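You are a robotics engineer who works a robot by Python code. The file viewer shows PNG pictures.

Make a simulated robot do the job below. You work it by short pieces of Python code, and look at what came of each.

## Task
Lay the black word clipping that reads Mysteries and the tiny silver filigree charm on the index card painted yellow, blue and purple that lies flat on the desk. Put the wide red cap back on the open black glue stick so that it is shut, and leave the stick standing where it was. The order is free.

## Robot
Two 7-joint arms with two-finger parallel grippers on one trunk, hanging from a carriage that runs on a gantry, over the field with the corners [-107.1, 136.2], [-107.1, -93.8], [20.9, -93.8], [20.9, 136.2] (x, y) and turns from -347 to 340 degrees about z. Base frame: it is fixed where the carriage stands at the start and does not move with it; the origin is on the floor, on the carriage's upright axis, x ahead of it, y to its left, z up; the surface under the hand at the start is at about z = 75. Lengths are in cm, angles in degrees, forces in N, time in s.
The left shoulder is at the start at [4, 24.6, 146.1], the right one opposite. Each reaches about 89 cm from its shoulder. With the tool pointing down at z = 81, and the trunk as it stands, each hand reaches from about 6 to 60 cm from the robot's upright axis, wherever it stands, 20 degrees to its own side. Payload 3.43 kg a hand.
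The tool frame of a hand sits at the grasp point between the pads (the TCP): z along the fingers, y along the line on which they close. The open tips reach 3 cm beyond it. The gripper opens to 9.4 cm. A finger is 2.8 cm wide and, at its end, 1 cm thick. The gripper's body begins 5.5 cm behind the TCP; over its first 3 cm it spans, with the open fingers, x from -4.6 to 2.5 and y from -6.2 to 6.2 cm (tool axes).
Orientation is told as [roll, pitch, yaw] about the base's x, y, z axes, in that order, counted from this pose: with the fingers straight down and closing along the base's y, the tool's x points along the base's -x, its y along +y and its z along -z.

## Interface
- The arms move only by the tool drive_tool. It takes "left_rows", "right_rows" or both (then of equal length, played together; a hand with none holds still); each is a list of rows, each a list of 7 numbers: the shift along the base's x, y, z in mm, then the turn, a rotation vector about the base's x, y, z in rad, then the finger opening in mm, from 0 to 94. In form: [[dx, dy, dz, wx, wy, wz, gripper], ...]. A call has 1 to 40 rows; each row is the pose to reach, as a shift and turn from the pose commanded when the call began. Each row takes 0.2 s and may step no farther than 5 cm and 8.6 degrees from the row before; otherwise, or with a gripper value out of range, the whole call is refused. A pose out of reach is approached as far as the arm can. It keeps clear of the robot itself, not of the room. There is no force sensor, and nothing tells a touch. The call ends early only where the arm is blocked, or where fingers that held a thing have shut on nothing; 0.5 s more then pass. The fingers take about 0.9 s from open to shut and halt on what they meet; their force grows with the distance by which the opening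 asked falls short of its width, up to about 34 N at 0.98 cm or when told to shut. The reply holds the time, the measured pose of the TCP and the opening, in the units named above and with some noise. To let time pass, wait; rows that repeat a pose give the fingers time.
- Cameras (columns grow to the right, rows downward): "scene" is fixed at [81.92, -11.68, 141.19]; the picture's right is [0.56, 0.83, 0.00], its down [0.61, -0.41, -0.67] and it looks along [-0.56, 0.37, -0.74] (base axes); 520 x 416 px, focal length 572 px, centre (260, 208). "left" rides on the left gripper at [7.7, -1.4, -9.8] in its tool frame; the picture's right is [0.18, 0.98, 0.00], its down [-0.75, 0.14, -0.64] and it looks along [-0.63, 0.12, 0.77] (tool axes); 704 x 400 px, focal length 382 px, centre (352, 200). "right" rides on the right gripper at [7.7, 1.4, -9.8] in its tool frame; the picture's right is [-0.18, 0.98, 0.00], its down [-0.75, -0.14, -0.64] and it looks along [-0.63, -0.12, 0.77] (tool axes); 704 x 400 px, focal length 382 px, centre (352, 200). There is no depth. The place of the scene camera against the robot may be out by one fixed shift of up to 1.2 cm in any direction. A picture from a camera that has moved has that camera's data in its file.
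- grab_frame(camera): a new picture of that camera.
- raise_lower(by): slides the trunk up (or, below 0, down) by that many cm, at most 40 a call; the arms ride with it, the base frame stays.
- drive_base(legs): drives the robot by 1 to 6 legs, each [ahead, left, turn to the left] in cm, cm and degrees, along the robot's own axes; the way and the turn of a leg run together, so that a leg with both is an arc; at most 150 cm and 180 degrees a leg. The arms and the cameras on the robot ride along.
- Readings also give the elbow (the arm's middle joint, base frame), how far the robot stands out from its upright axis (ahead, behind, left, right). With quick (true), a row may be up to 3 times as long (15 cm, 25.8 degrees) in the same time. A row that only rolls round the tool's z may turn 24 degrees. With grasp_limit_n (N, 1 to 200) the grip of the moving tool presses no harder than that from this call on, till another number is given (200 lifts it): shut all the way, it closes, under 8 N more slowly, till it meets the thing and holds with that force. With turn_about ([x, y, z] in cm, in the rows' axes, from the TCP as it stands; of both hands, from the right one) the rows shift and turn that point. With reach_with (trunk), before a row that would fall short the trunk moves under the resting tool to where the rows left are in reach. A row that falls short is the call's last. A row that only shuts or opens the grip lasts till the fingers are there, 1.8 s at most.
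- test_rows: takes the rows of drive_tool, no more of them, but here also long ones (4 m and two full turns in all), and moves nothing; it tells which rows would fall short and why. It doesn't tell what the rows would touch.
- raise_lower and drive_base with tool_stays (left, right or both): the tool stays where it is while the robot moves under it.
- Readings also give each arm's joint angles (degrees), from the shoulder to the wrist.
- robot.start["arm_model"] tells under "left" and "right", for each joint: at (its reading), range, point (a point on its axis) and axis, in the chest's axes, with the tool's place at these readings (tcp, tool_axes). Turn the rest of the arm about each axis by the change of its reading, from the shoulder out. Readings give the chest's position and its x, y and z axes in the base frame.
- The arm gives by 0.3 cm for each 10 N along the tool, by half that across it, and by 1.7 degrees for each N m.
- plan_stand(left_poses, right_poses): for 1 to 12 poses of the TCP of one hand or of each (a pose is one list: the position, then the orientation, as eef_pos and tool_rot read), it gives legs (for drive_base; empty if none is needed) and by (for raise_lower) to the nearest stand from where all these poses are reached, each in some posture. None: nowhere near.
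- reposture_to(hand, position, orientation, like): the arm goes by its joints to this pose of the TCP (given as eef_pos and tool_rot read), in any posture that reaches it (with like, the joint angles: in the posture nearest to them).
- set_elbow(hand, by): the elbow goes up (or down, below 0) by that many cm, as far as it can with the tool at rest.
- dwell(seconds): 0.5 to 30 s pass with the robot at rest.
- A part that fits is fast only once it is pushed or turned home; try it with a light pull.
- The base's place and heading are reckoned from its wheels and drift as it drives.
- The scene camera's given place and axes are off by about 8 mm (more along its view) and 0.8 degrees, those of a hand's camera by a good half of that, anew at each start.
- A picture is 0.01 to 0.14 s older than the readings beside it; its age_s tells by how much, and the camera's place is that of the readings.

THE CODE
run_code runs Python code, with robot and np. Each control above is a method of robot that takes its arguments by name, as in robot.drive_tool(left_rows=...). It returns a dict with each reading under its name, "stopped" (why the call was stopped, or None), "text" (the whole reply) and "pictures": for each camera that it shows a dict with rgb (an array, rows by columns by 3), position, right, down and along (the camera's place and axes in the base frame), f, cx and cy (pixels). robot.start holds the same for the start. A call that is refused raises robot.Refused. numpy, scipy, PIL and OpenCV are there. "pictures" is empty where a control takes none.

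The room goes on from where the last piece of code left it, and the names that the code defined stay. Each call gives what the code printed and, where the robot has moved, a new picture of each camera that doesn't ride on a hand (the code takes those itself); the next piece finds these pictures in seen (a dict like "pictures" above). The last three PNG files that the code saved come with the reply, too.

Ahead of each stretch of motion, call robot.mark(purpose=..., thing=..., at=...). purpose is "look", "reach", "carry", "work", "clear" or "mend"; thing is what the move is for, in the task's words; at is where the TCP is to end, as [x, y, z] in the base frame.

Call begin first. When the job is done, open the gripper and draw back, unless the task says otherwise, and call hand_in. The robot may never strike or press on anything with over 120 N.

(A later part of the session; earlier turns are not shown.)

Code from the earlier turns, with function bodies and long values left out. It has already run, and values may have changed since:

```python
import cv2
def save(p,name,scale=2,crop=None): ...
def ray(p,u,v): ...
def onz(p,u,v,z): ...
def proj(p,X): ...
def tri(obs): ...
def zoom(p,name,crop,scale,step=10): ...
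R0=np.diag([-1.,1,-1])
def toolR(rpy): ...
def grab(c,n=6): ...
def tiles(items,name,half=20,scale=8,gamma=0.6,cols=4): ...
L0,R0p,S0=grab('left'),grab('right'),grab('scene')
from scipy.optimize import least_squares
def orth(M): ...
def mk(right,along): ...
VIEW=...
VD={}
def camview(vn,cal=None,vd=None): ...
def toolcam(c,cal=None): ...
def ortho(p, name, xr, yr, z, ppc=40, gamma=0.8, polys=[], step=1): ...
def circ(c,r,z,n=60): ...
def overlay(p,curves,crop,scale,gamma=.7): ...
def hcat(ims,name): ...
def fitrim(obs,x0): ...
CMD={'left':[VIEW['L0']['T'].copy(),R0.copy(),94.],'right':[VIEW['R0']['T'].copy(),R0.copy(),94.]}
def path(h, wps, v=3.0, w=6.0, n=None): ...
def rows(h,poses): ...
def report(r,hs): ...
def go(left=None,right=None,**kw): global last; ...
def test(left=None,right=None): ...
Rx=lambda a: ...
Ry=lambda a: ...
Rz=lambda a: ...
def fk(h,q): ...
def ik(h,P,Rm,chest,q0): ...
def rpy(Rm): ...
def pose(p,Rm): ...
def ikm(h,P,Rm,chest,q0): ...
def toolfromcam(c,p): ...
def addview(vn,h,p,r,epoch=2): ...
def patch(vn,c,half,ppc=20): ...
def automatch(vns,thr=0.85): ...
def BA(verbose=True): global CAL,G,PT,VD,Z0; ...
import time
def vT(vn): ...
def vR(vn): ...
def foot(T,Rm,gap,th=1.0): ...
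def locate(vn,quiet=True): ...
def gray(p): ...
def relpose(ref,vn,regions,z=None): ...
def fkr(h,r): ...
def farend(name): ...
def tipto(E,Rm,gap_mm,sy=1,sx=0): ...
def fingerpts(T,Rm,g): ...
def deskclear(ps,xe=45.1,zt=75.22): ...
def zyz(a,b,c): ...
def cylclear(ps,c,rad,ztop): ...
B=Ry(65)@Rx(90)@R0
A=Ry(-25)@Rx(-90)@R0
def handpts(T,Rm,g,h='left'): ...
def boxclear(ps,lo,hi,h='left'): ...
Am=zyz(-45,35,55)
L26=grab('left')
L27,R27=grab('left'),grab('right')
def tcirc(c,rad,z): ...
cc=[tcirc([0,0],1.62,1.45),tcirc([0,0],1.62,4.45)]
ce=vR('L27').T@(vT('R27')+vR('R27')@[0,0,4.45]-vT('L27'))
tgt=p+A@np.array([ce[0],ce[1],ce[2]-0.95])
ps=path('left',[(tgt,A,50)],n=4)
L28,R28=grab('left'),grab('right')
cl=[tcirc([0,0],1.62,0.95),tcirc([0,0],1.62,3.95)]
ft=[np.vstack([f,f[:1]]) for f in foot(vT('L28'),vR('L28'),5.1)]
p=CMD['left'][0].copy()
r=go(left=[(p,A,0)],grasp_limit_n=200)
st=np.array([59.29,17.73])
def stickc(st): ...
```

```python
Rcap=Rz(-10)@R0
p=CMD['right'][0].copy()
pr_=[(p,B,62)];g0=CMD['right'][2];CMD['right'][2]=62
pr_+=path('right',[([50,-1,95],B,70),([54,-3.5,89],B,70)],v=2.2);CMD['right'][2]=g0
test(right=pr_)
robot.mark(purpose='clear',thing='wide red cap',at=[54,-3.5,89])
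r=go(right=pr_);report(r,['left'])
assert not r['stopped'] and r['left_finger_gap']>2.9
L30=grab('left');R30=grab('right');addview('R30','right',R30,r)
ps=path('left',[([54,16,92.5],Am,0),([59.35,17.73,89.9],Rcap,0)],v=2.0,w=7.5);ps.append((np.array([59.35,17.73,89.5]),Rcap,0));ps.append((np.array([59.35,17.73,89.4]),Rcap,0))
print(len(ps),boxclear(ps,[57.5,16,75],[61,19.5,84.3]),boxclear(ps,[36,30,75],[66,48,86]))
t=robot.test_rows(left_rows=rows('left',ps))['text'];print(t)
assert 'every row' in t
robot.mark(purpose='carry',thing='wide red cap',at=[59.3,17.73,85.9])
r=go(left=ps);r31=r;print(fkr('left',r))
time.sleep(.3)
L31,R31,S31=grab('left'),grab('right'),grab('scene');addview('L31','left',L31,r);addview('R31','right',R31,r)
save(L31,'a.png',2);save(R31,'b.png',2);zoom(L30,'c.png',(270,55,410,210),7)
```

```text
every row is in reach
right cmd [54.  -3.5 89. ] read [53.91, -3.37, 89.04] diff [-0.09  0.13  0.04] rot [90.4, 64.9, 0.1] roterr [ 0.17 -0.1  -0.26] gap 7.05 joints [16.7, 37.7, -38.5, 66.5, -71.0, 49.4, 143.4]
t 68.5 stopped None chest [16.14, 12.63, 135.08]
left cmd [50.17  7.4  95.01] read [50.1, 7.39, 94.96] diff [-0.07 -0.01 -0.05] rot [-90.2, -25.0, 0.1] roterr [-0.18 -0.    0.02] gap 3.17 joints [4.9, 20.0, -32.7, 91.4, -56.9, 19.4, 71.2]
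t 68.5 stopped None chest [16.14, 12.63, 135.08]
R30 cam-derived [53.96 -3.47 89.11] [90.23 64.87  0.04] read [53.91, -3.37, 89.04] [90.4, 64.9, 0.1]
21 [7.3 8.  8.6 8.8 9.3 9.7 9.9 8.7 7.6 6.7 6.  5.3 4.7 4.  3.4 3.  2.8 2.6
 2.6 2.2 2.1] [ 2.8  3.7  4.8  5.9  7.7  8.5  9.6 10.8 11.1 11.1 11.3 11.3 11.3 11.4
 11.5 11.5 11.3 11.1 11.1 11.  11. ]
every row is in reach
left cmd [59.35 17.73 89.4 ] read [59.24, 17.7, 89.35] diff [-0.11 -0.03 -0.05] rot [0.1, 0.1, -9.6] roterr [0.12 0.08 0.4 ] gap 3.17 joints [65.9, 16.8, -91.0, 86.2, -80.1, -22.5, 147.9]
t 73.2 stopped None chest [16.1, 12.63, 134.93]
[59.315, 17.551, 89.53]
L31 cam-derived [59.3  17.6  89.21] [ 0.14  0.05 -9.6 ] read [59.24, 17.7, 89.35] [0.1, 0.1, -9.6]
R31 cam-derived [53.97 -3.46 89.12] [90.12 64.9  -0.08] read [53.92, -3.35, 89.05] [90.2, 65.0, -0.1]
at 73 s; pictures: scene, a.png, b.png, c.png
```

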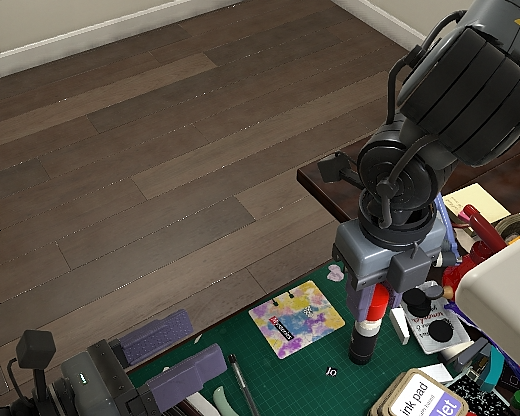

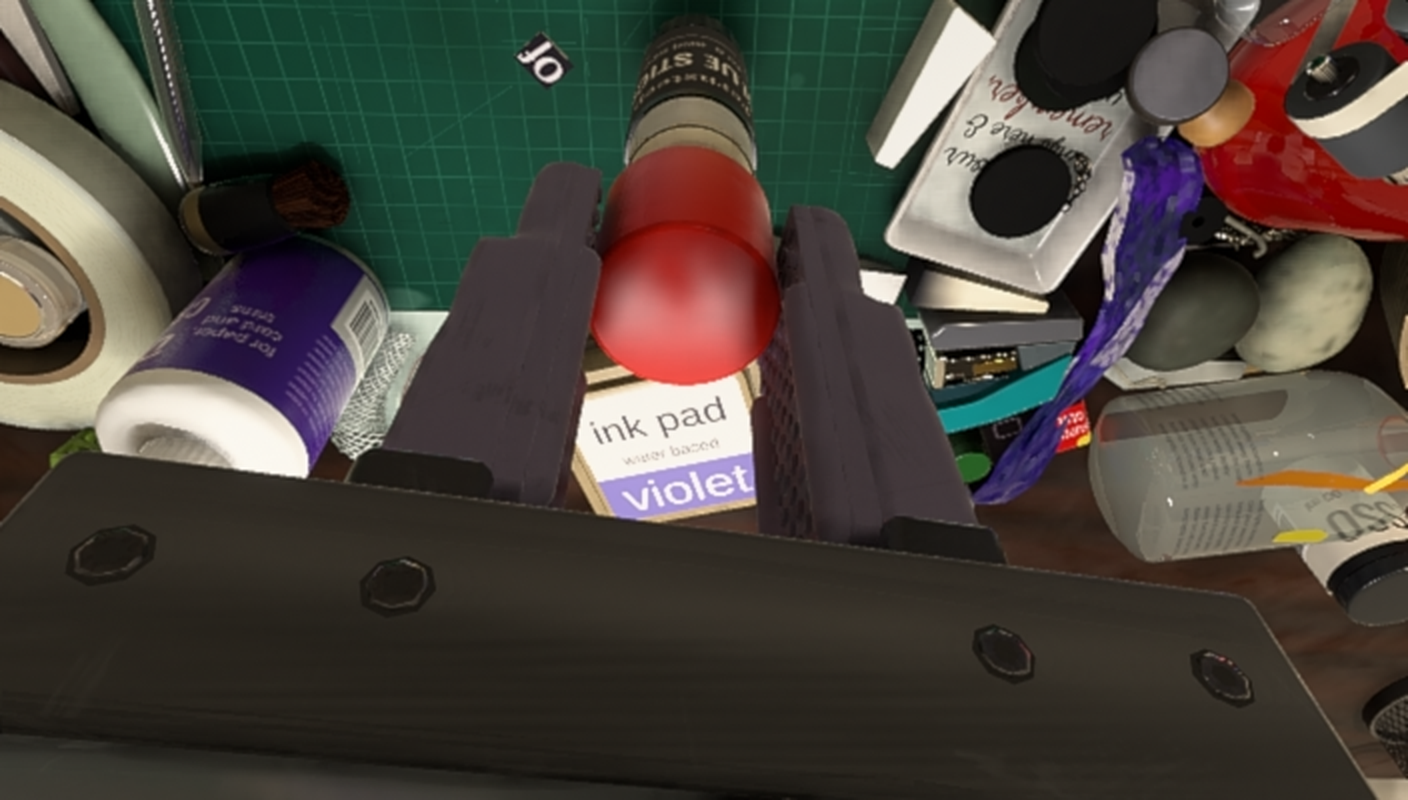

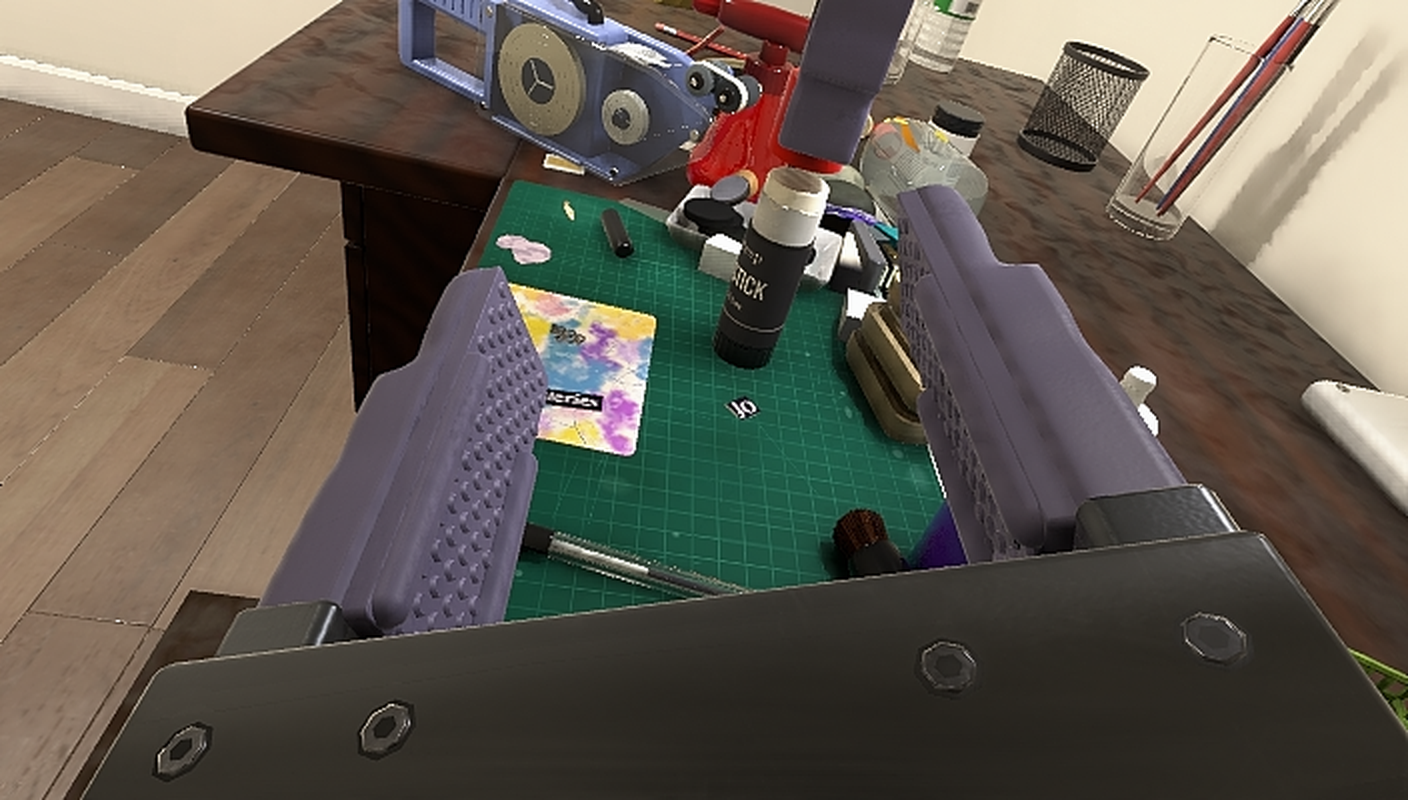

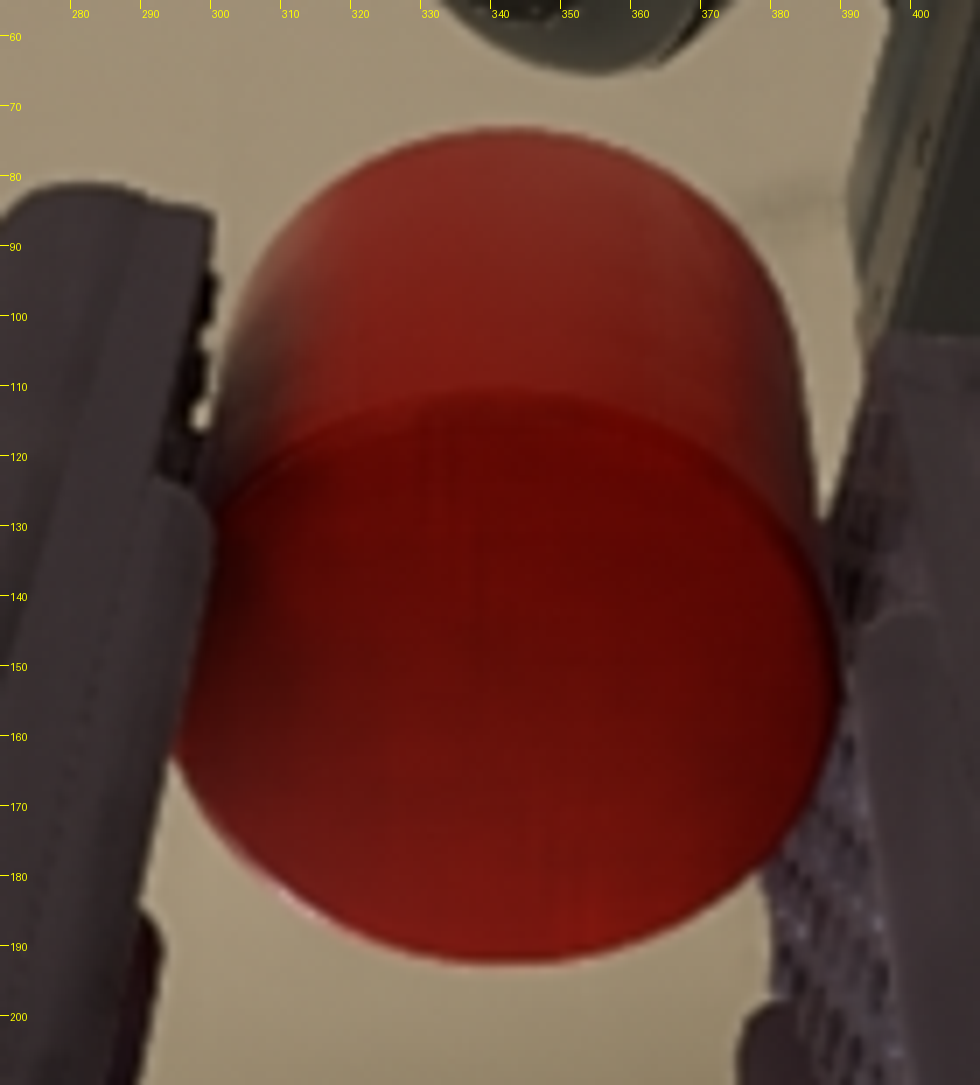

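```python
print(r31['left_elbow'])
tl=dict(toolcam('left'),rgb=L30['rgb'])
top=[(270+x/7,55+y/7) for x,y in ((172,755),(240,862),(340,932),(510,967),(660,935),(760,862),(825,770),(843,690),(500,388),(330,430),(700,450))]
bot=[(270+x/7,55+y/7) for x,y in ((510,127),(400,148),(300,215),(250,285),(620,150),(720,212),(780,295))]
for pts,z in ((top,1.0),(bot,4.0)):
    s=least_squares(lambda x:[np.linalg.norm(onz(tl,u,v,x[2])[:2]-x[:2])-x[3] for u,v in pts]+[(x[2]-z)*.1,(x[3]-1.6)*.2],[0,0,z,1.6]);print(s.x,s.fun)
zoom(L31,'a.png',(295,0,395,110),9)
hcat([overlay(R31,[],(350,50,450,190),7,1),overlay(S31,[],(335,270,405,370),9,1)],'b.png')
def stickc(st): return [circ(st,1.42,83.45),circ(st,1.42,81.9),circ(st,1.5,Z0)]
cw=[vT('L31')+circ([0,0],1.6,z)@vR('L31').T for z in (1,4)]
hcat([overlay(camview('L31'),stickc(st)+cw,(290,0,400,130),6),overlay(camview('R31'),stickc(st)+cw,(350,50,450,190),6)],'c.png')
```

```text
[50.61, 44.14, 121.21]
[ 0.12 -0.01  1.    1.58] [ 0.    0.    0.01  0.    0.   -0.02  0.    0.01  0.01 -0.02 -0.   -0.
 -0.  ]
[0.08 0.01 4.01 1.58] [ 0.01  0.   -0.01  0.   -0.01 -0.    0.    0.   -0.  ]
at 73 s; pictures: a.png, b.png, c.png
```

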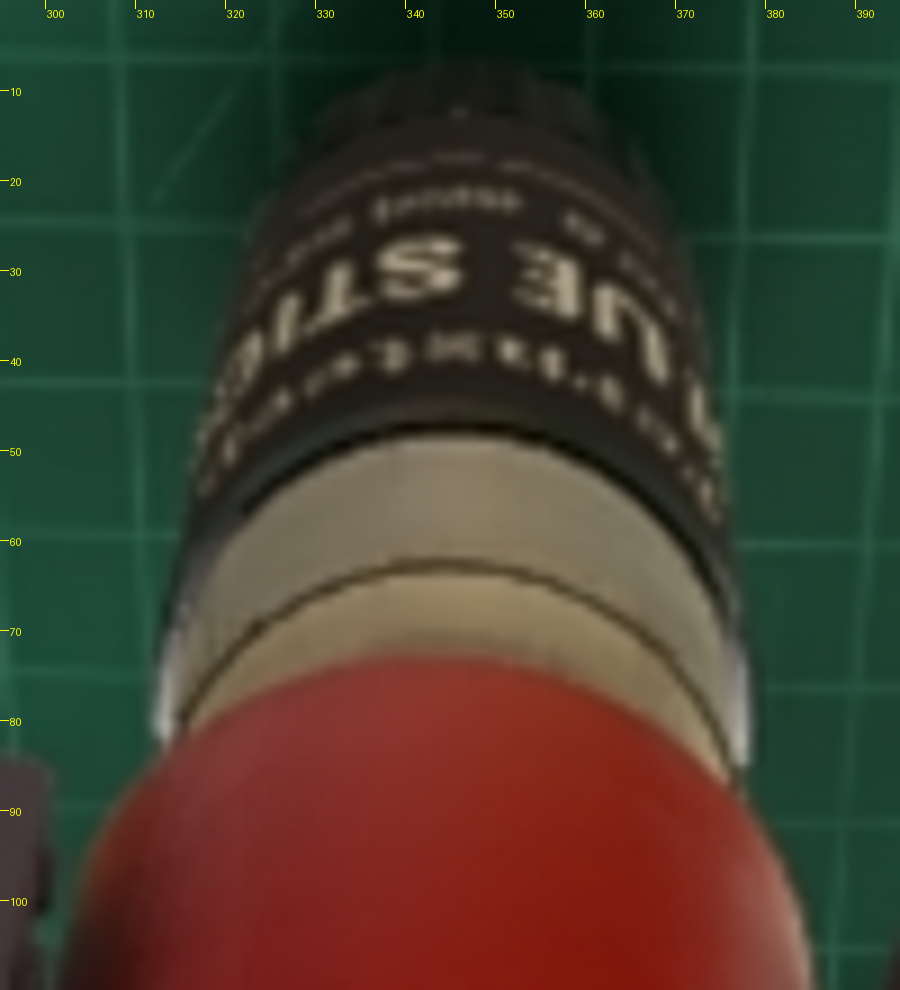

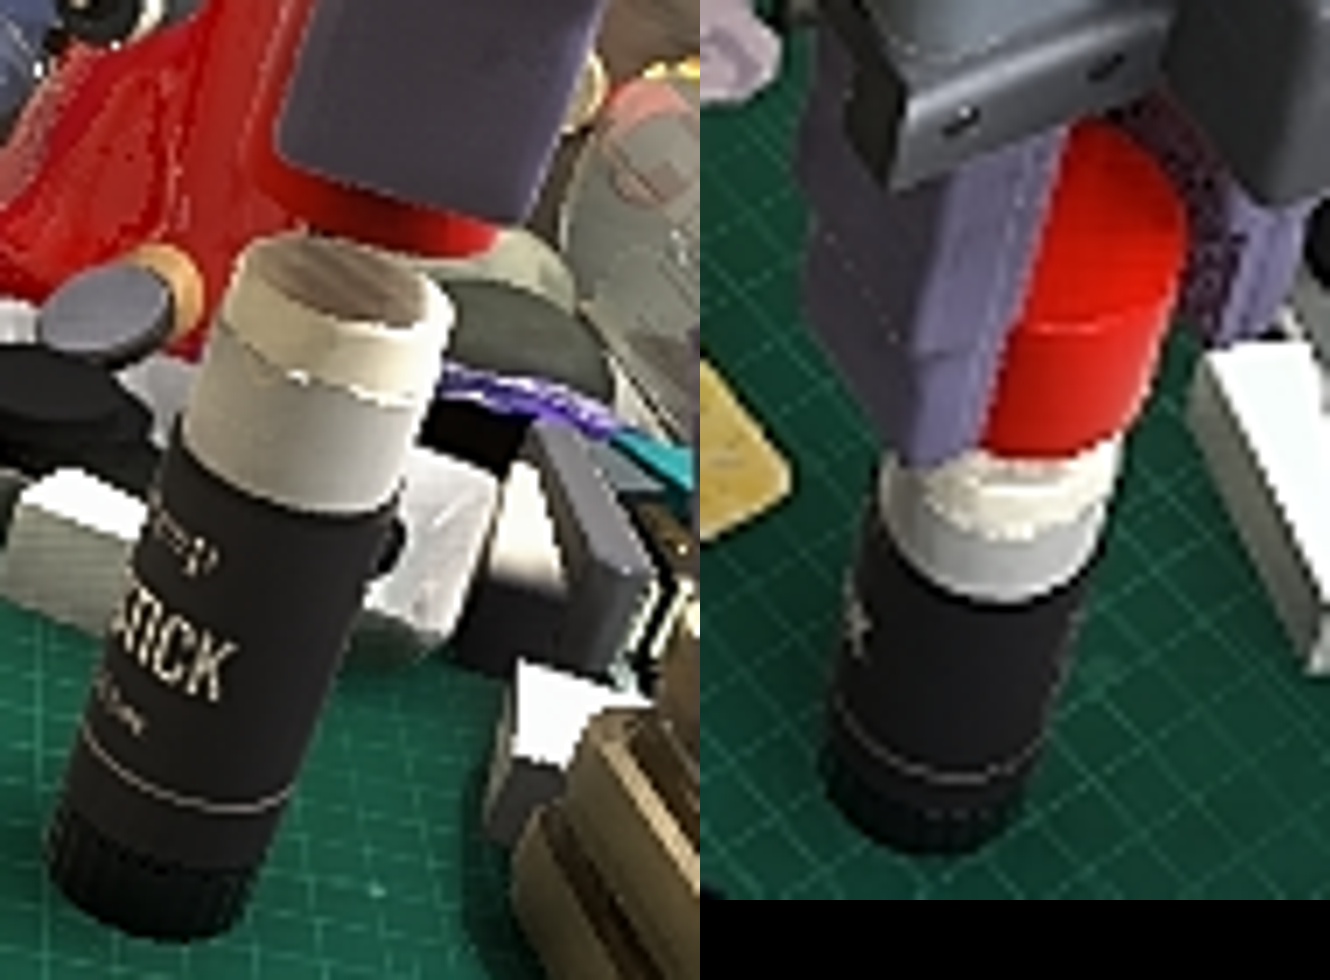

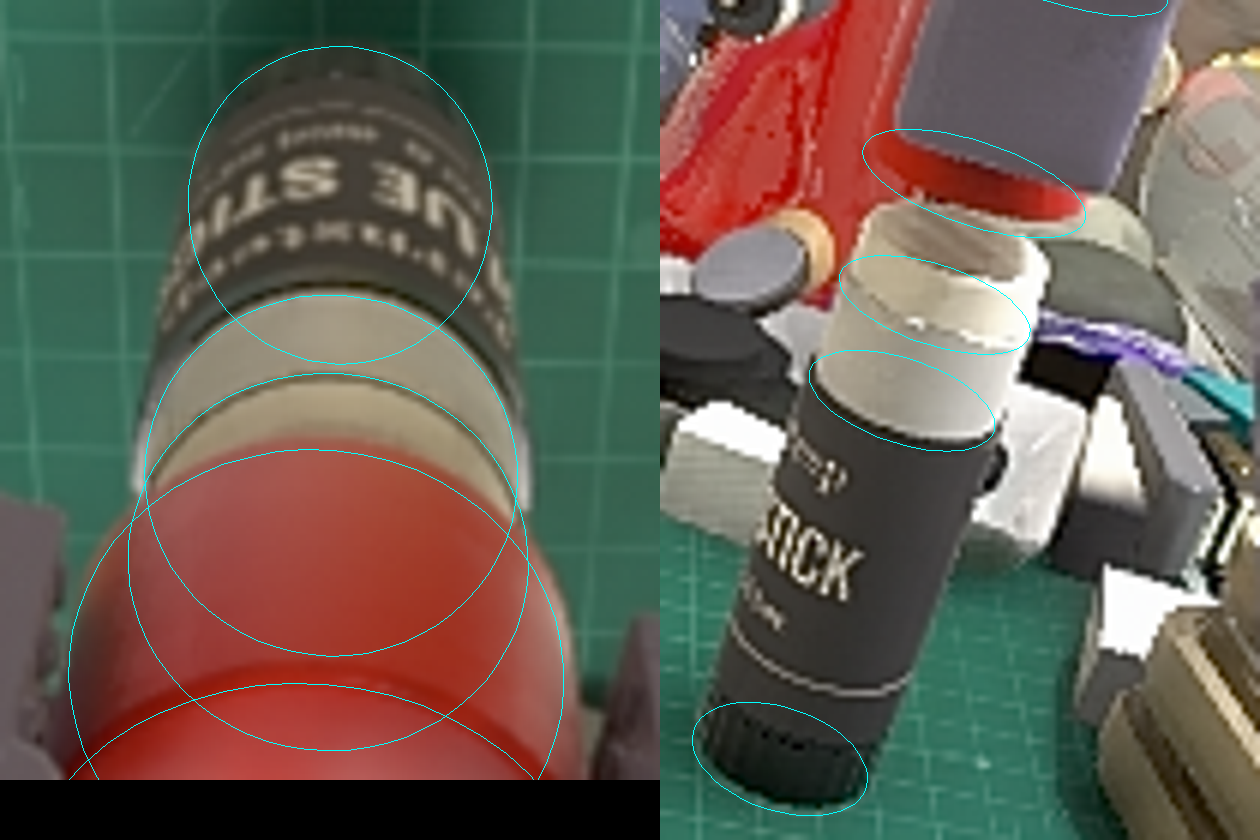

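```python
from scipy.ndimage import map_coordinates
def neckfit(vn,z=81.9,rad=1.42):
    c=camview(vn);g=np.asarray(c['rgb'],float).mean(2);P_=[]
    a0=np.arctan2(*(c['position'][:2]-st)[::-1])
    for a in a0+np.radians(np.linspace(-55,55,23)):
        rs=np.linspace(rad-.3,rad+.3,61);X=np.stack([st[0]+rs*np.cos(a),st[1]+rs*np.sin(a),np.full(61,z)],1)
        uv=np.array([proj(c,x) for x in X])-.5;v=map_coordinates(g,[uv[:,1],uv[:,0]],order=3)
        P_.append(X[np.argmin(np.gradient(v)),:2])
    s=least_squares(lambda x:np.linalg.norm(np.array(P_)-x,axis=1)-rad,st,loss='soft_l1',f_scale=.02)
    return s.x,np.abs(s.fun).mean()
def align(vn):
    n,e=neckfit(vn);cr=vT(vn)+vR(vn)@[0.08,0.01,4.0];print(vn,'neck',n,round(e,3),'rim',cr,'offset',np.round(n-cr[:2],3).tolist());return n-cr[:2]
off=align('L31')
p=CMD['left'][0].copy();o=np.array([*off,0])
r=go(left=[(p+o*.7+[0,0,-.45],Rcap,0),(p+o+[0,0,-.85],Rcap,0),(p+o+[0,0,-.95],Rcap,0)]);r32=r;print(fkr('left',r))
time.sleep(.3)
def look3(n,r):
    a,b,c=grab('left'),grab('right'),grab('scene');addview('L%d'%n,'left',a,r)
    hcat([overlay(a,[],(290,0,400,140),5),overlay(b,[],(350,50,450,190),6,.9),overlay(c,[],(340,280,400,370),8,.9)],'a.png');return a,b,c
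L32,R32,S32=look3(32,r);align('L32')
```

```text
L31 neck [59.26 17.74] 0.003 rim [59.18 17.7  85.31] offset [0.078, 0.039]
left cmd [59.43 17.77 88.45] read [59.45, 17.56, 88.42] diff [ 0.02 -0.21 -0.03] rot [0.1, 0.1, -9.6] roterr [0.12 0.08 0.4 ] gap 3.17 joints [69.0, 16.0, -97.3, 85.3, -75.2, -19.0, 148.4]
t 74.2 stopped None chest [16.02, 12.67, 134.97]
[59.489, 17.569, 88.461]
L32 cam-derived [59.57 17.49 88.47] [ 0.07  0.   -9.68] read [59.45, 17.56, 88.42] [0.1, 0.1, -9.6]
L32 neck [59.26 17.67] 0.003 rim [59.41 17.57 84.44] offset [-0.141, 0.098]
at 74 s; pictures: scene, a.png
```

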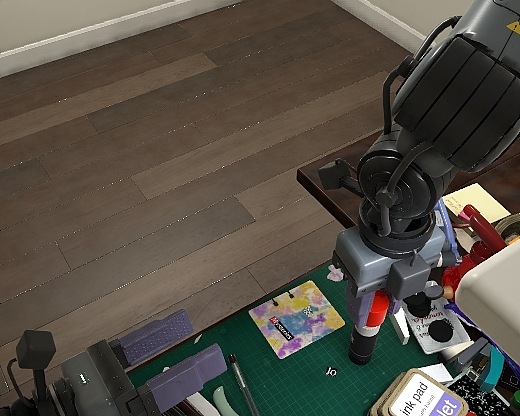

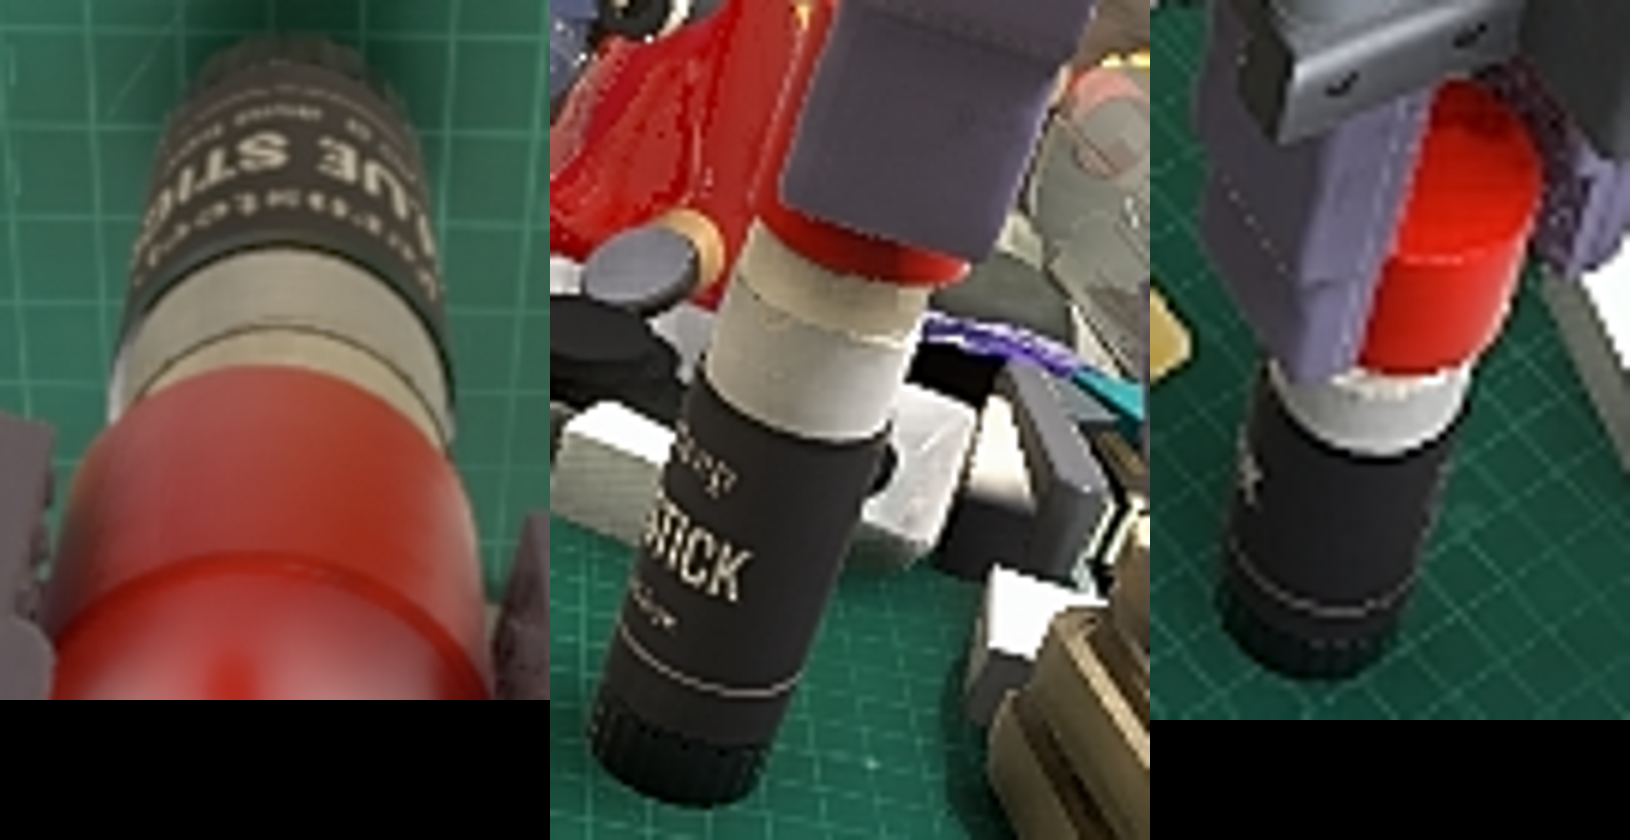

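```python
r=robot.dwell(seconds=0.6);report(r,['left']);print(fkr('left',r))
L33,R33,S33=look3(33,r);off=align('L33')
```

```text
left cmd [59.43 17.77 88.45] read [59.43, 17.55, 88.41] diff [ 0.   -0.22 -0.04] rot [0.1, 0.1, -9.7] roterr [0.12 0.08 0.3 ] gap 3.17 joints [69.0, 16.0, -97.3, 85.3, -75.2, -19.0, 148.4]
t 74.8 stopped None chest [16.02, 12.67, 134.97]
[59.489, 17.569, 88.461]
L33 cam-derived [59.56 17.48 88.46] [ 0.07 -0.01 -9.7 ] read [59.43, 17.55, 88.41] [0.1, 0.1, -9.7]
L33 neck [59.25 17.67] 0.003 rim [59.39 17.56 84.43] offset [-0.135, 0.111]
at 75 s; pictures: scene, a.png
```

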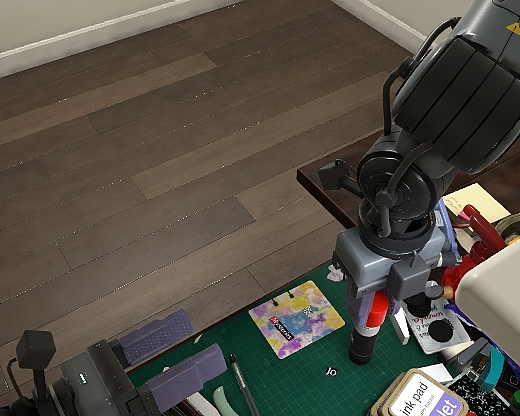

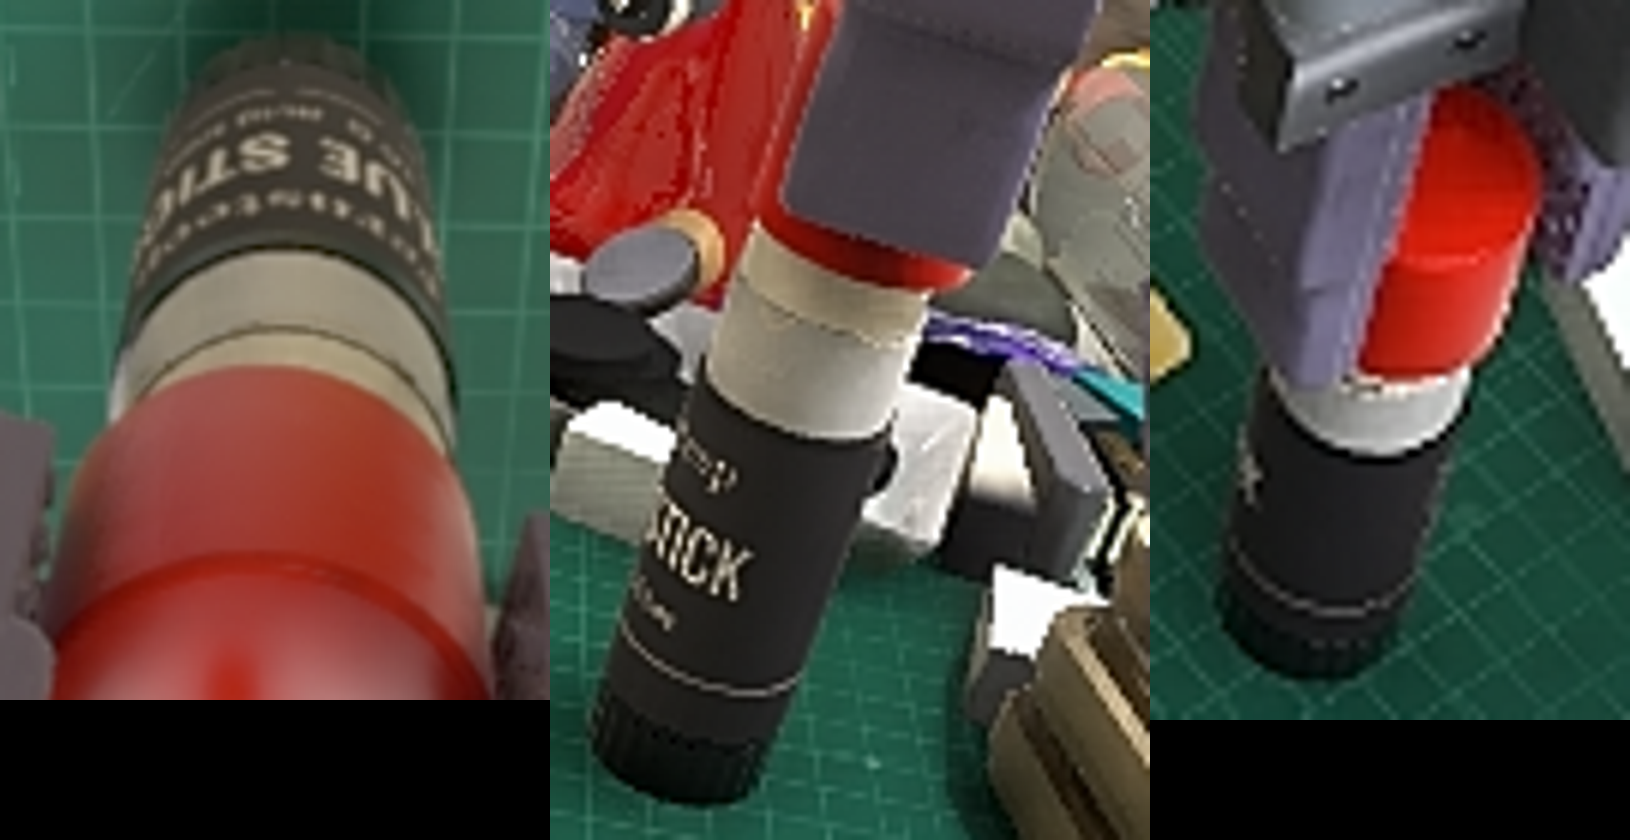

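```python
p=CMD['left'][0].copy();o=np.array([*off,0])
r=go(left=[(p+o+[0,0,-.12],Rcap,0),(p+o+[0,0,-.25],Rcap,0),(p+o+[0,0,-.3],Rcap,0)]);print(fkr('left',r))
time.sleep(.3)
L34,R34,S34=look3(34,r);off=align('L34')
```

```text
left cmd [59.29 17.88 88.15] read [59.28, 17.72, 88.05] diff [-0.01 -0.16 -0.1 ] rot [0.1, 0.1, -9.6] roterr [0.12 0.08 0.4 ] gap 3.17 joints [68.6, 16.3, -97.4, 85.6, -74.9, -19.4, 148.4]
t 75.4 stopped None chest [16.02, 12.66, 134.97]
[59.25, 17.713, 88.147]
L34 cam-derived [59.42 17.67 88.16] [ 0.14  0.03 -9.63] read [59.28, 17.72, 88.05] [0.1, 0.1, -9.6]
L34 neck [59.27 17.64] 0.003 rim [59.24 17.74 84.08] offset [0.026, -0.101]
at 75 s; pictures: scene, a.png
```

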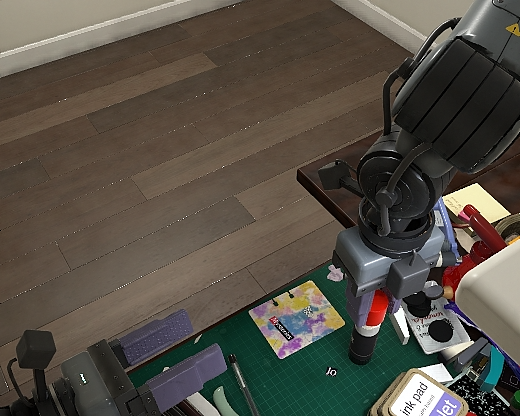

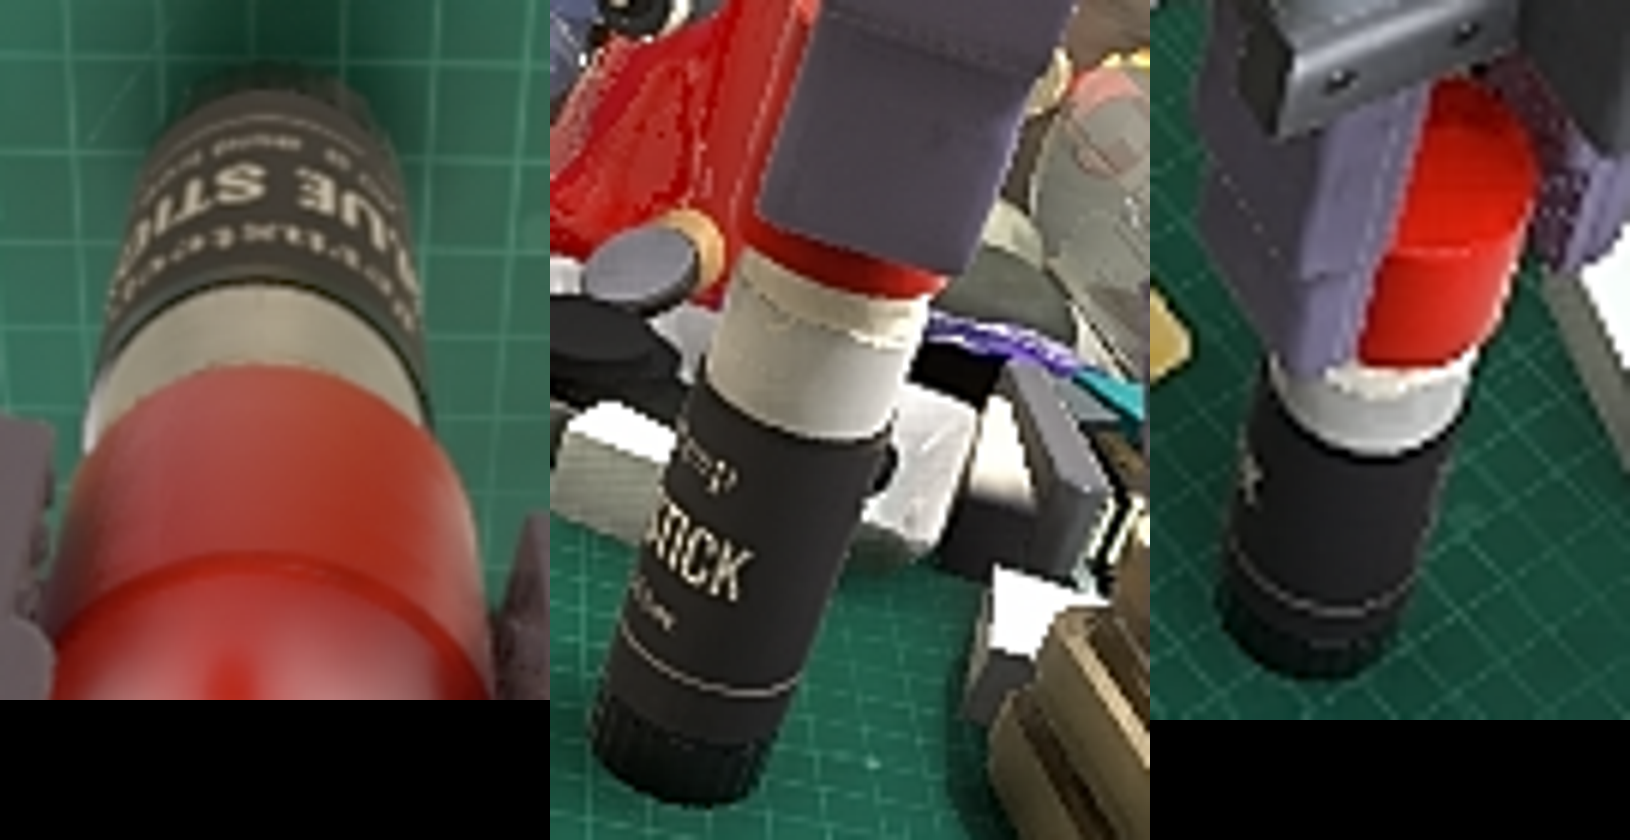

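```python
robot.mark(purpose='work',thing='wide red cap',at=[59.3,17.65,85.9])
p=CMD['left'][0].copy();o=np.array([0.0,-0.04,0])
r=go(left=[(p+o+[0,0,-s],Rcap,0) for s in (.15,.4,.7,.92,1.0)]);print(fkr('left',r))
time.sleep(.3)
L35,R35,S35=look3(35,r);off=align('L35')
```

```text
left cmd [59.29 17.84 87.15] read [59.54, 17.78, 87.52] diff [ 0.25 -0.06  0.37] rot [0.1, -0.5, -9.7] roterr [ 0.01 -0.51  0.3 ] gap 3.17 joints [68.0, 16.0, -97.7, 84.7, -73.9, -20.1, 147.6]
t 76.8 stopped None chest [16.16, 12.74, 135.1]
[59.379, 17.588, 87.479]
L35 cam-derived [59.42 17.66 87.51] [ 0.17 -0.43 -9.68] read [59.54, 17.78, 87.52] [0.1, -0.5, -9.7]
L35 neck [59.55 17.77] 0.027 rim [59.46 17.77 83.52] offset [0.093, 0.002]
at 77 s; pictures: scene, a.png
```

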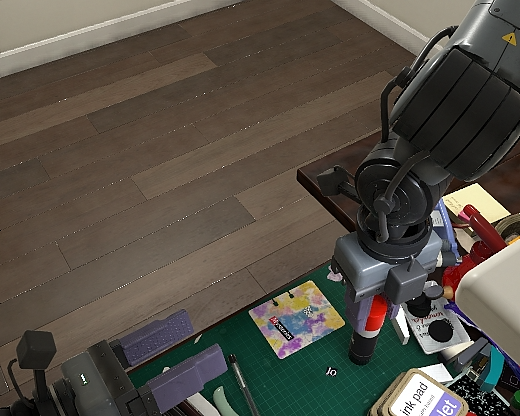

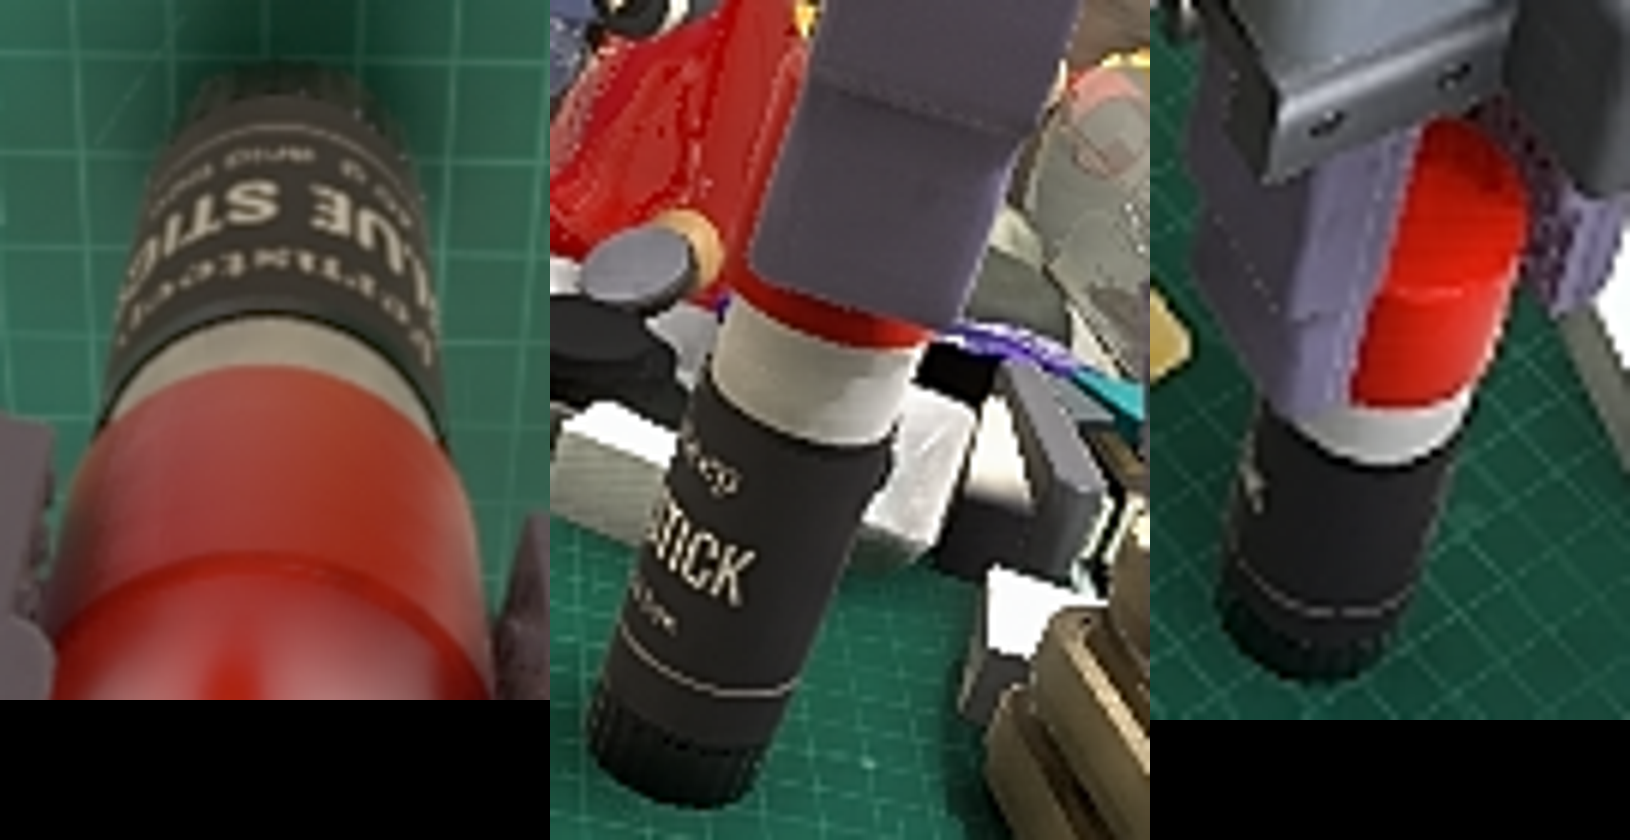

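```python
st0=st.copy();st=np.array([59.55,17.77]);off=align('L35');print(neckfit('L35'));st=st0
def shift(a,b,box):
    A_=np.asarray(a['rgb'],np.float32).mean(2)[box[1]:box[3],box[0]:box[2]];B_=np.asarray(b['rgb'],np.float32).mean(2)
    W=np.array([[1,0,box[0]],[0,1,box[1]]],np.float32)
    cc,W=cv2.findTransformECC(A_,B_,W,cv2.MOTION_TRANSLATION,(3,100,1e-6),None,1);return np.round(W[:,2]-box[:2],2),round(cc,2)
for n,b in dict(text=(368,136,388,153),line=(364,155,388,168),base=(355,170,390,186),of=(360,195,384,212),card=(280,160,330,220)).items(): print(n,shift(R34,R35,b))
hcat([overlay(R34,[],(368,70,428,135),12,.8),overlay(R35,[],(368,70,428,135),12,.8)],'a.png')
hcat([overlay(L34,[],(295,35,395,115),8,.8),overlay(L35,[],(295,35,395,115),8,.8)],'b.png')
```

```text
L35 neck [59.56 17.77] 0.004 rim [59.46 17.77 83.52] offset [0.094, -0.001]
(array([59.56, 17.77]), np.float64(0.00432492052328199))
text (array([0.09, 0.25]), 0.82)
line (array([-0.4 ,  0.13]), 0.9)
base (array([-0.64,  0.17]), 0.96)
of (array([-0.7,  0. ]), 0.91)
card (array([-0.76, -0.02]), 0.98)
at 77 s; pictures: a.png, b.png
```

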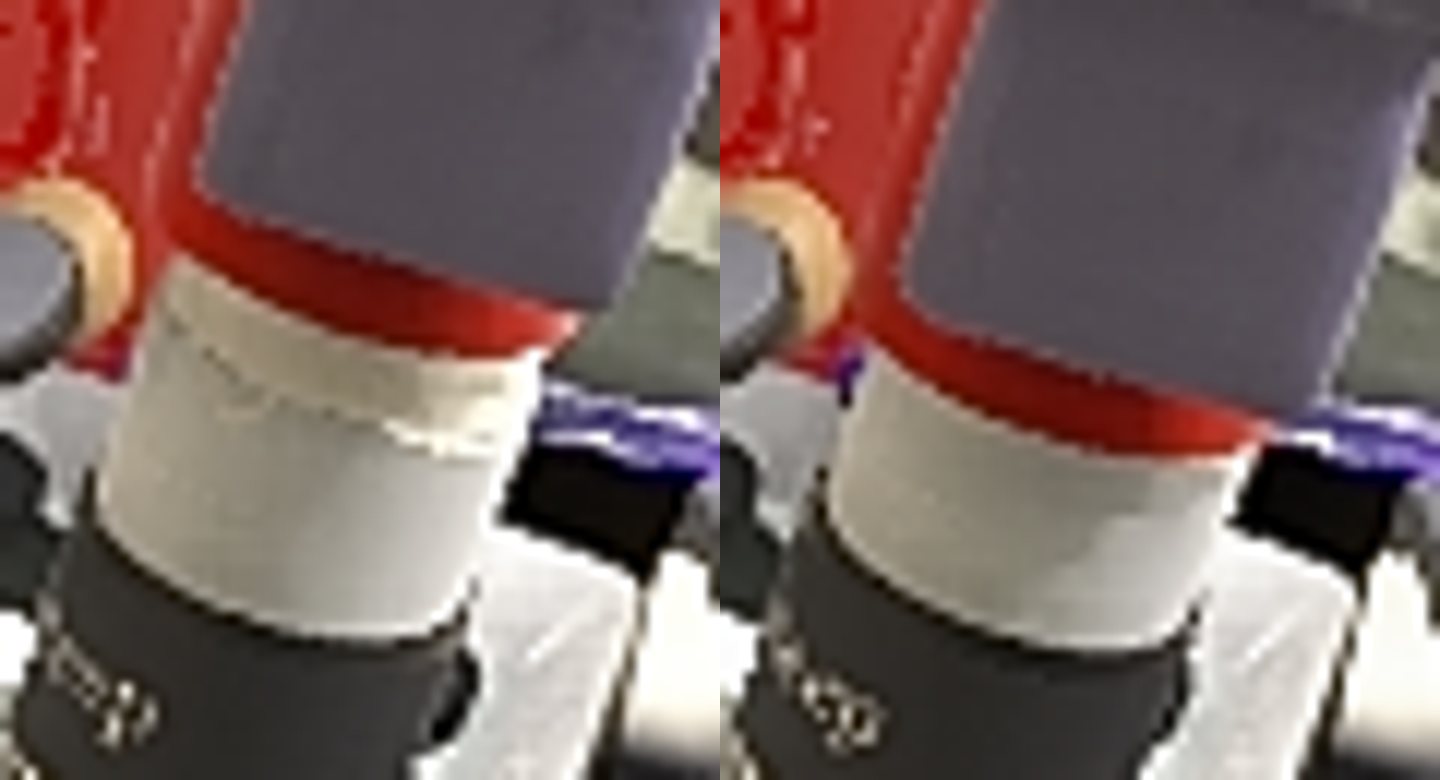

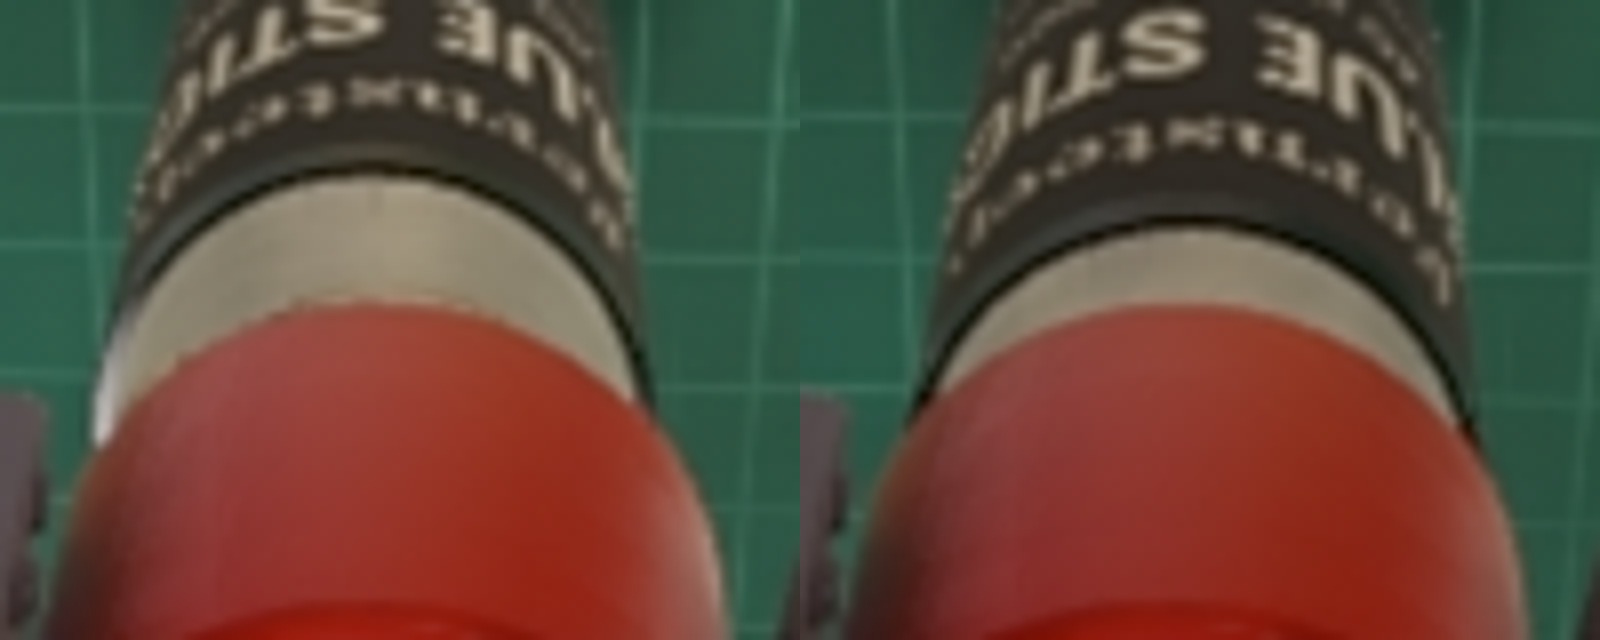

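```python
c=camview('L31')
def tang(c,u,v,ctr):
    o,d=ray(c,u,v);n=np.array([-d[1],d[0]])/np.linalg.norm(d[:2]);return (np.array(ctr)-o[:2])@n
print('neck',[round(tang(c,u,v,[59.26,17.74]),3) for u,v in ((312.2,79),(378.3,81))],'body',[round(tang(c,u,v,[59.26,17.74]),3) for u,v in ((314.2,62),(377.3,63))])
ln=[(295+x/9,y/9) for x,y in ((182,722),(220,665),(280,612),(360,575),(440,565),(530,578),(610,615),(680,675),(725,745))]
for z in (83.45,): print('glue line',least_squares(lambda x:[np.linalg.norm(onz(c,u,v,z)[:2]-x[:2])-x[2] for u,v in ln],[59.3,17.7,1.4]).x.round(3).tolist())
sh=[(295+x/9,y/9) for x,y in ((190,610),(215,555),(260,510),(350,452),(450,436),(560,458),(640,505),(700,575),(728,635))]
print('shoulder',least_squares(lambda x:[np.linalg.norm(onz(c,u,v,81.9)[:2]-x[:2])-x[2] for u,v in sh],[59.3,17.7,1.4]).x.round(3).tolist())
trc=toolcam('right')
inn=[(200+x/4,y/4) for x,y in ((620,531),(490,582),(448,665),(480,750),(615,806),(745,752),(755,590))]
out=[(200+x/4,y/4) for x,y in ((620,515),(480,572),(433,665),(470,760),(615,815),(752,762),(765,578))]
for pts in (inn,out): print('cap',least_squares(lambda x:[np.linalg.norm(onz(trc,u,v,1.47)[:2]-x[:2])-x[2] for u,v in pts],[0,0,1.5]).x.round(3).tolist())
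def zedge(img,ctr,rad,z0,chan):
    c=dict(camview('R31'),rgb=img['rgb']);g=chan(np.asarray(c['rgb'],float));Z=[]
    a0=np.arctan2(*(c['position'][:2]-ctr)[::-1])
    for a in a0+np.radians(np.linspace(-40,40,17)):
        zs=np.linspace(z0-.45,z0+.45,91);uv=np.array([proj(c,[ctr[0]+rad*np.cos(a),ctr[1]+rad*np.sin(a),z]) for z in zs])-.5
        v=map_coordinates(g,[uv[:,1],uv[:,0]],order=3);Z.append(zs[np.argmax(np.gradient(v))])
    return np.mean(Z),np.std(Z)
for nme,img,zr,dx in (('33',R33,84.5,0),('34',R34,84.2,0),('35',R35,83.6,.08)):
    ctr=np.array([59.37+dx,17.7]);a=zedge(img,ctr,1.42,82.0,lambda x:x[...,1]);b=zedge(img,ctr,1.58,zr,lambda x:-x[...,1]);print(nme,np.round(a,3),np.round(b,3),round(b[0]-a[0],3))
```

```text
neck [np.float64(1.481), np.float64(-1.475)] body [np.float64(1.545), np.float64(-1.541)]
glue line [59.295, 17.733, 1.399]
shoulder [59.287, 17.743, 1.448]
cap [0.073, 0.007, 1.441]
cap [0.08, 0.006, 1.569]
33 [82.1   0.03] [84.57  0.03] 2.465
34 [82.1   0.03] [84.33  0.12] 2.231
35 [82.05  0.01] [83.62  0.04] 1.567
at 77 s; pictures: none, as the robot has not moved
```

```python
p=CMD['left'][0].copy()
piv=np.array([1.42,0,-4.0])   # far rim point from the TCP, base axes
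def capose(a,dx,dz,dy=0): return (p+piv+[dx,dy,dz]-Ry(-a)@piv,Ry(-a)@Rcap,0)
robot.mark(purpose='mend',thing='wide red cap',at=capose(3,0.22,0.47)[0].tolist())
r=go(left=[capose(1.0,0.08,0.15),capose(2.2,0.14,0.25),capose(3,0.19,0.35),capose(3,0.22,0.44),capose(3,0.22,0.47)]);print(fkr('left',r))
time.sleep(.3)
L36,R36,S36=look3(36,r)
def lean(Rimg):
    b0=shift(R34,Rimg,(360,195,384,212))[0];t=shift(R34,Rimg,(368,136,388,153))[0];b=shift(R34,Rimg,(355,170,390,186))[0]
    print('text',t-b0,'base',b-b0)
lean(R36)
st=np.array([59.45,17.72]);align('L36');print('far rim',vT('L36')+vR('L36')@Rcap.T@piv)
hcat([overlay(R35,[],(368,70,428,135),12,.8),overlay(R36,[],(368,70,428,135),12,.8)],'b.png')
```

```text
left cmd [59.31 17.84 87.54] read [59.24, 17.89, 87.4] diff [-0.07  0.05 -0.14] rot [0.6, -2.6, -10.2] roterr [ 0.14  0.34 -0.18] gap 3.17 joints [68.0, 16.9, -98.2, 87.3, -73.1, -22.9, 148.4]
t 77.9 stopped None chest [16.15, 12.71, 134.98]
[59.195, 17.717, 87.576]
L36 cam-derived [59.16 17.89 87.56] [  0.65  -2.77 -10.13] read [59.24, 17.89, 87.4] [0.6, -2.6, -10.2]
text [ 0.2  -0.38] base [ 0.16 -0.17]
L36 neck [59.4  17.93] 0.004 rim [59.33 17.92 83.45] offset [0.069, 0.003]
far rim [60.83 17.9  83.52]
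at 78 s; pictures: scene, a.png, b.png
```

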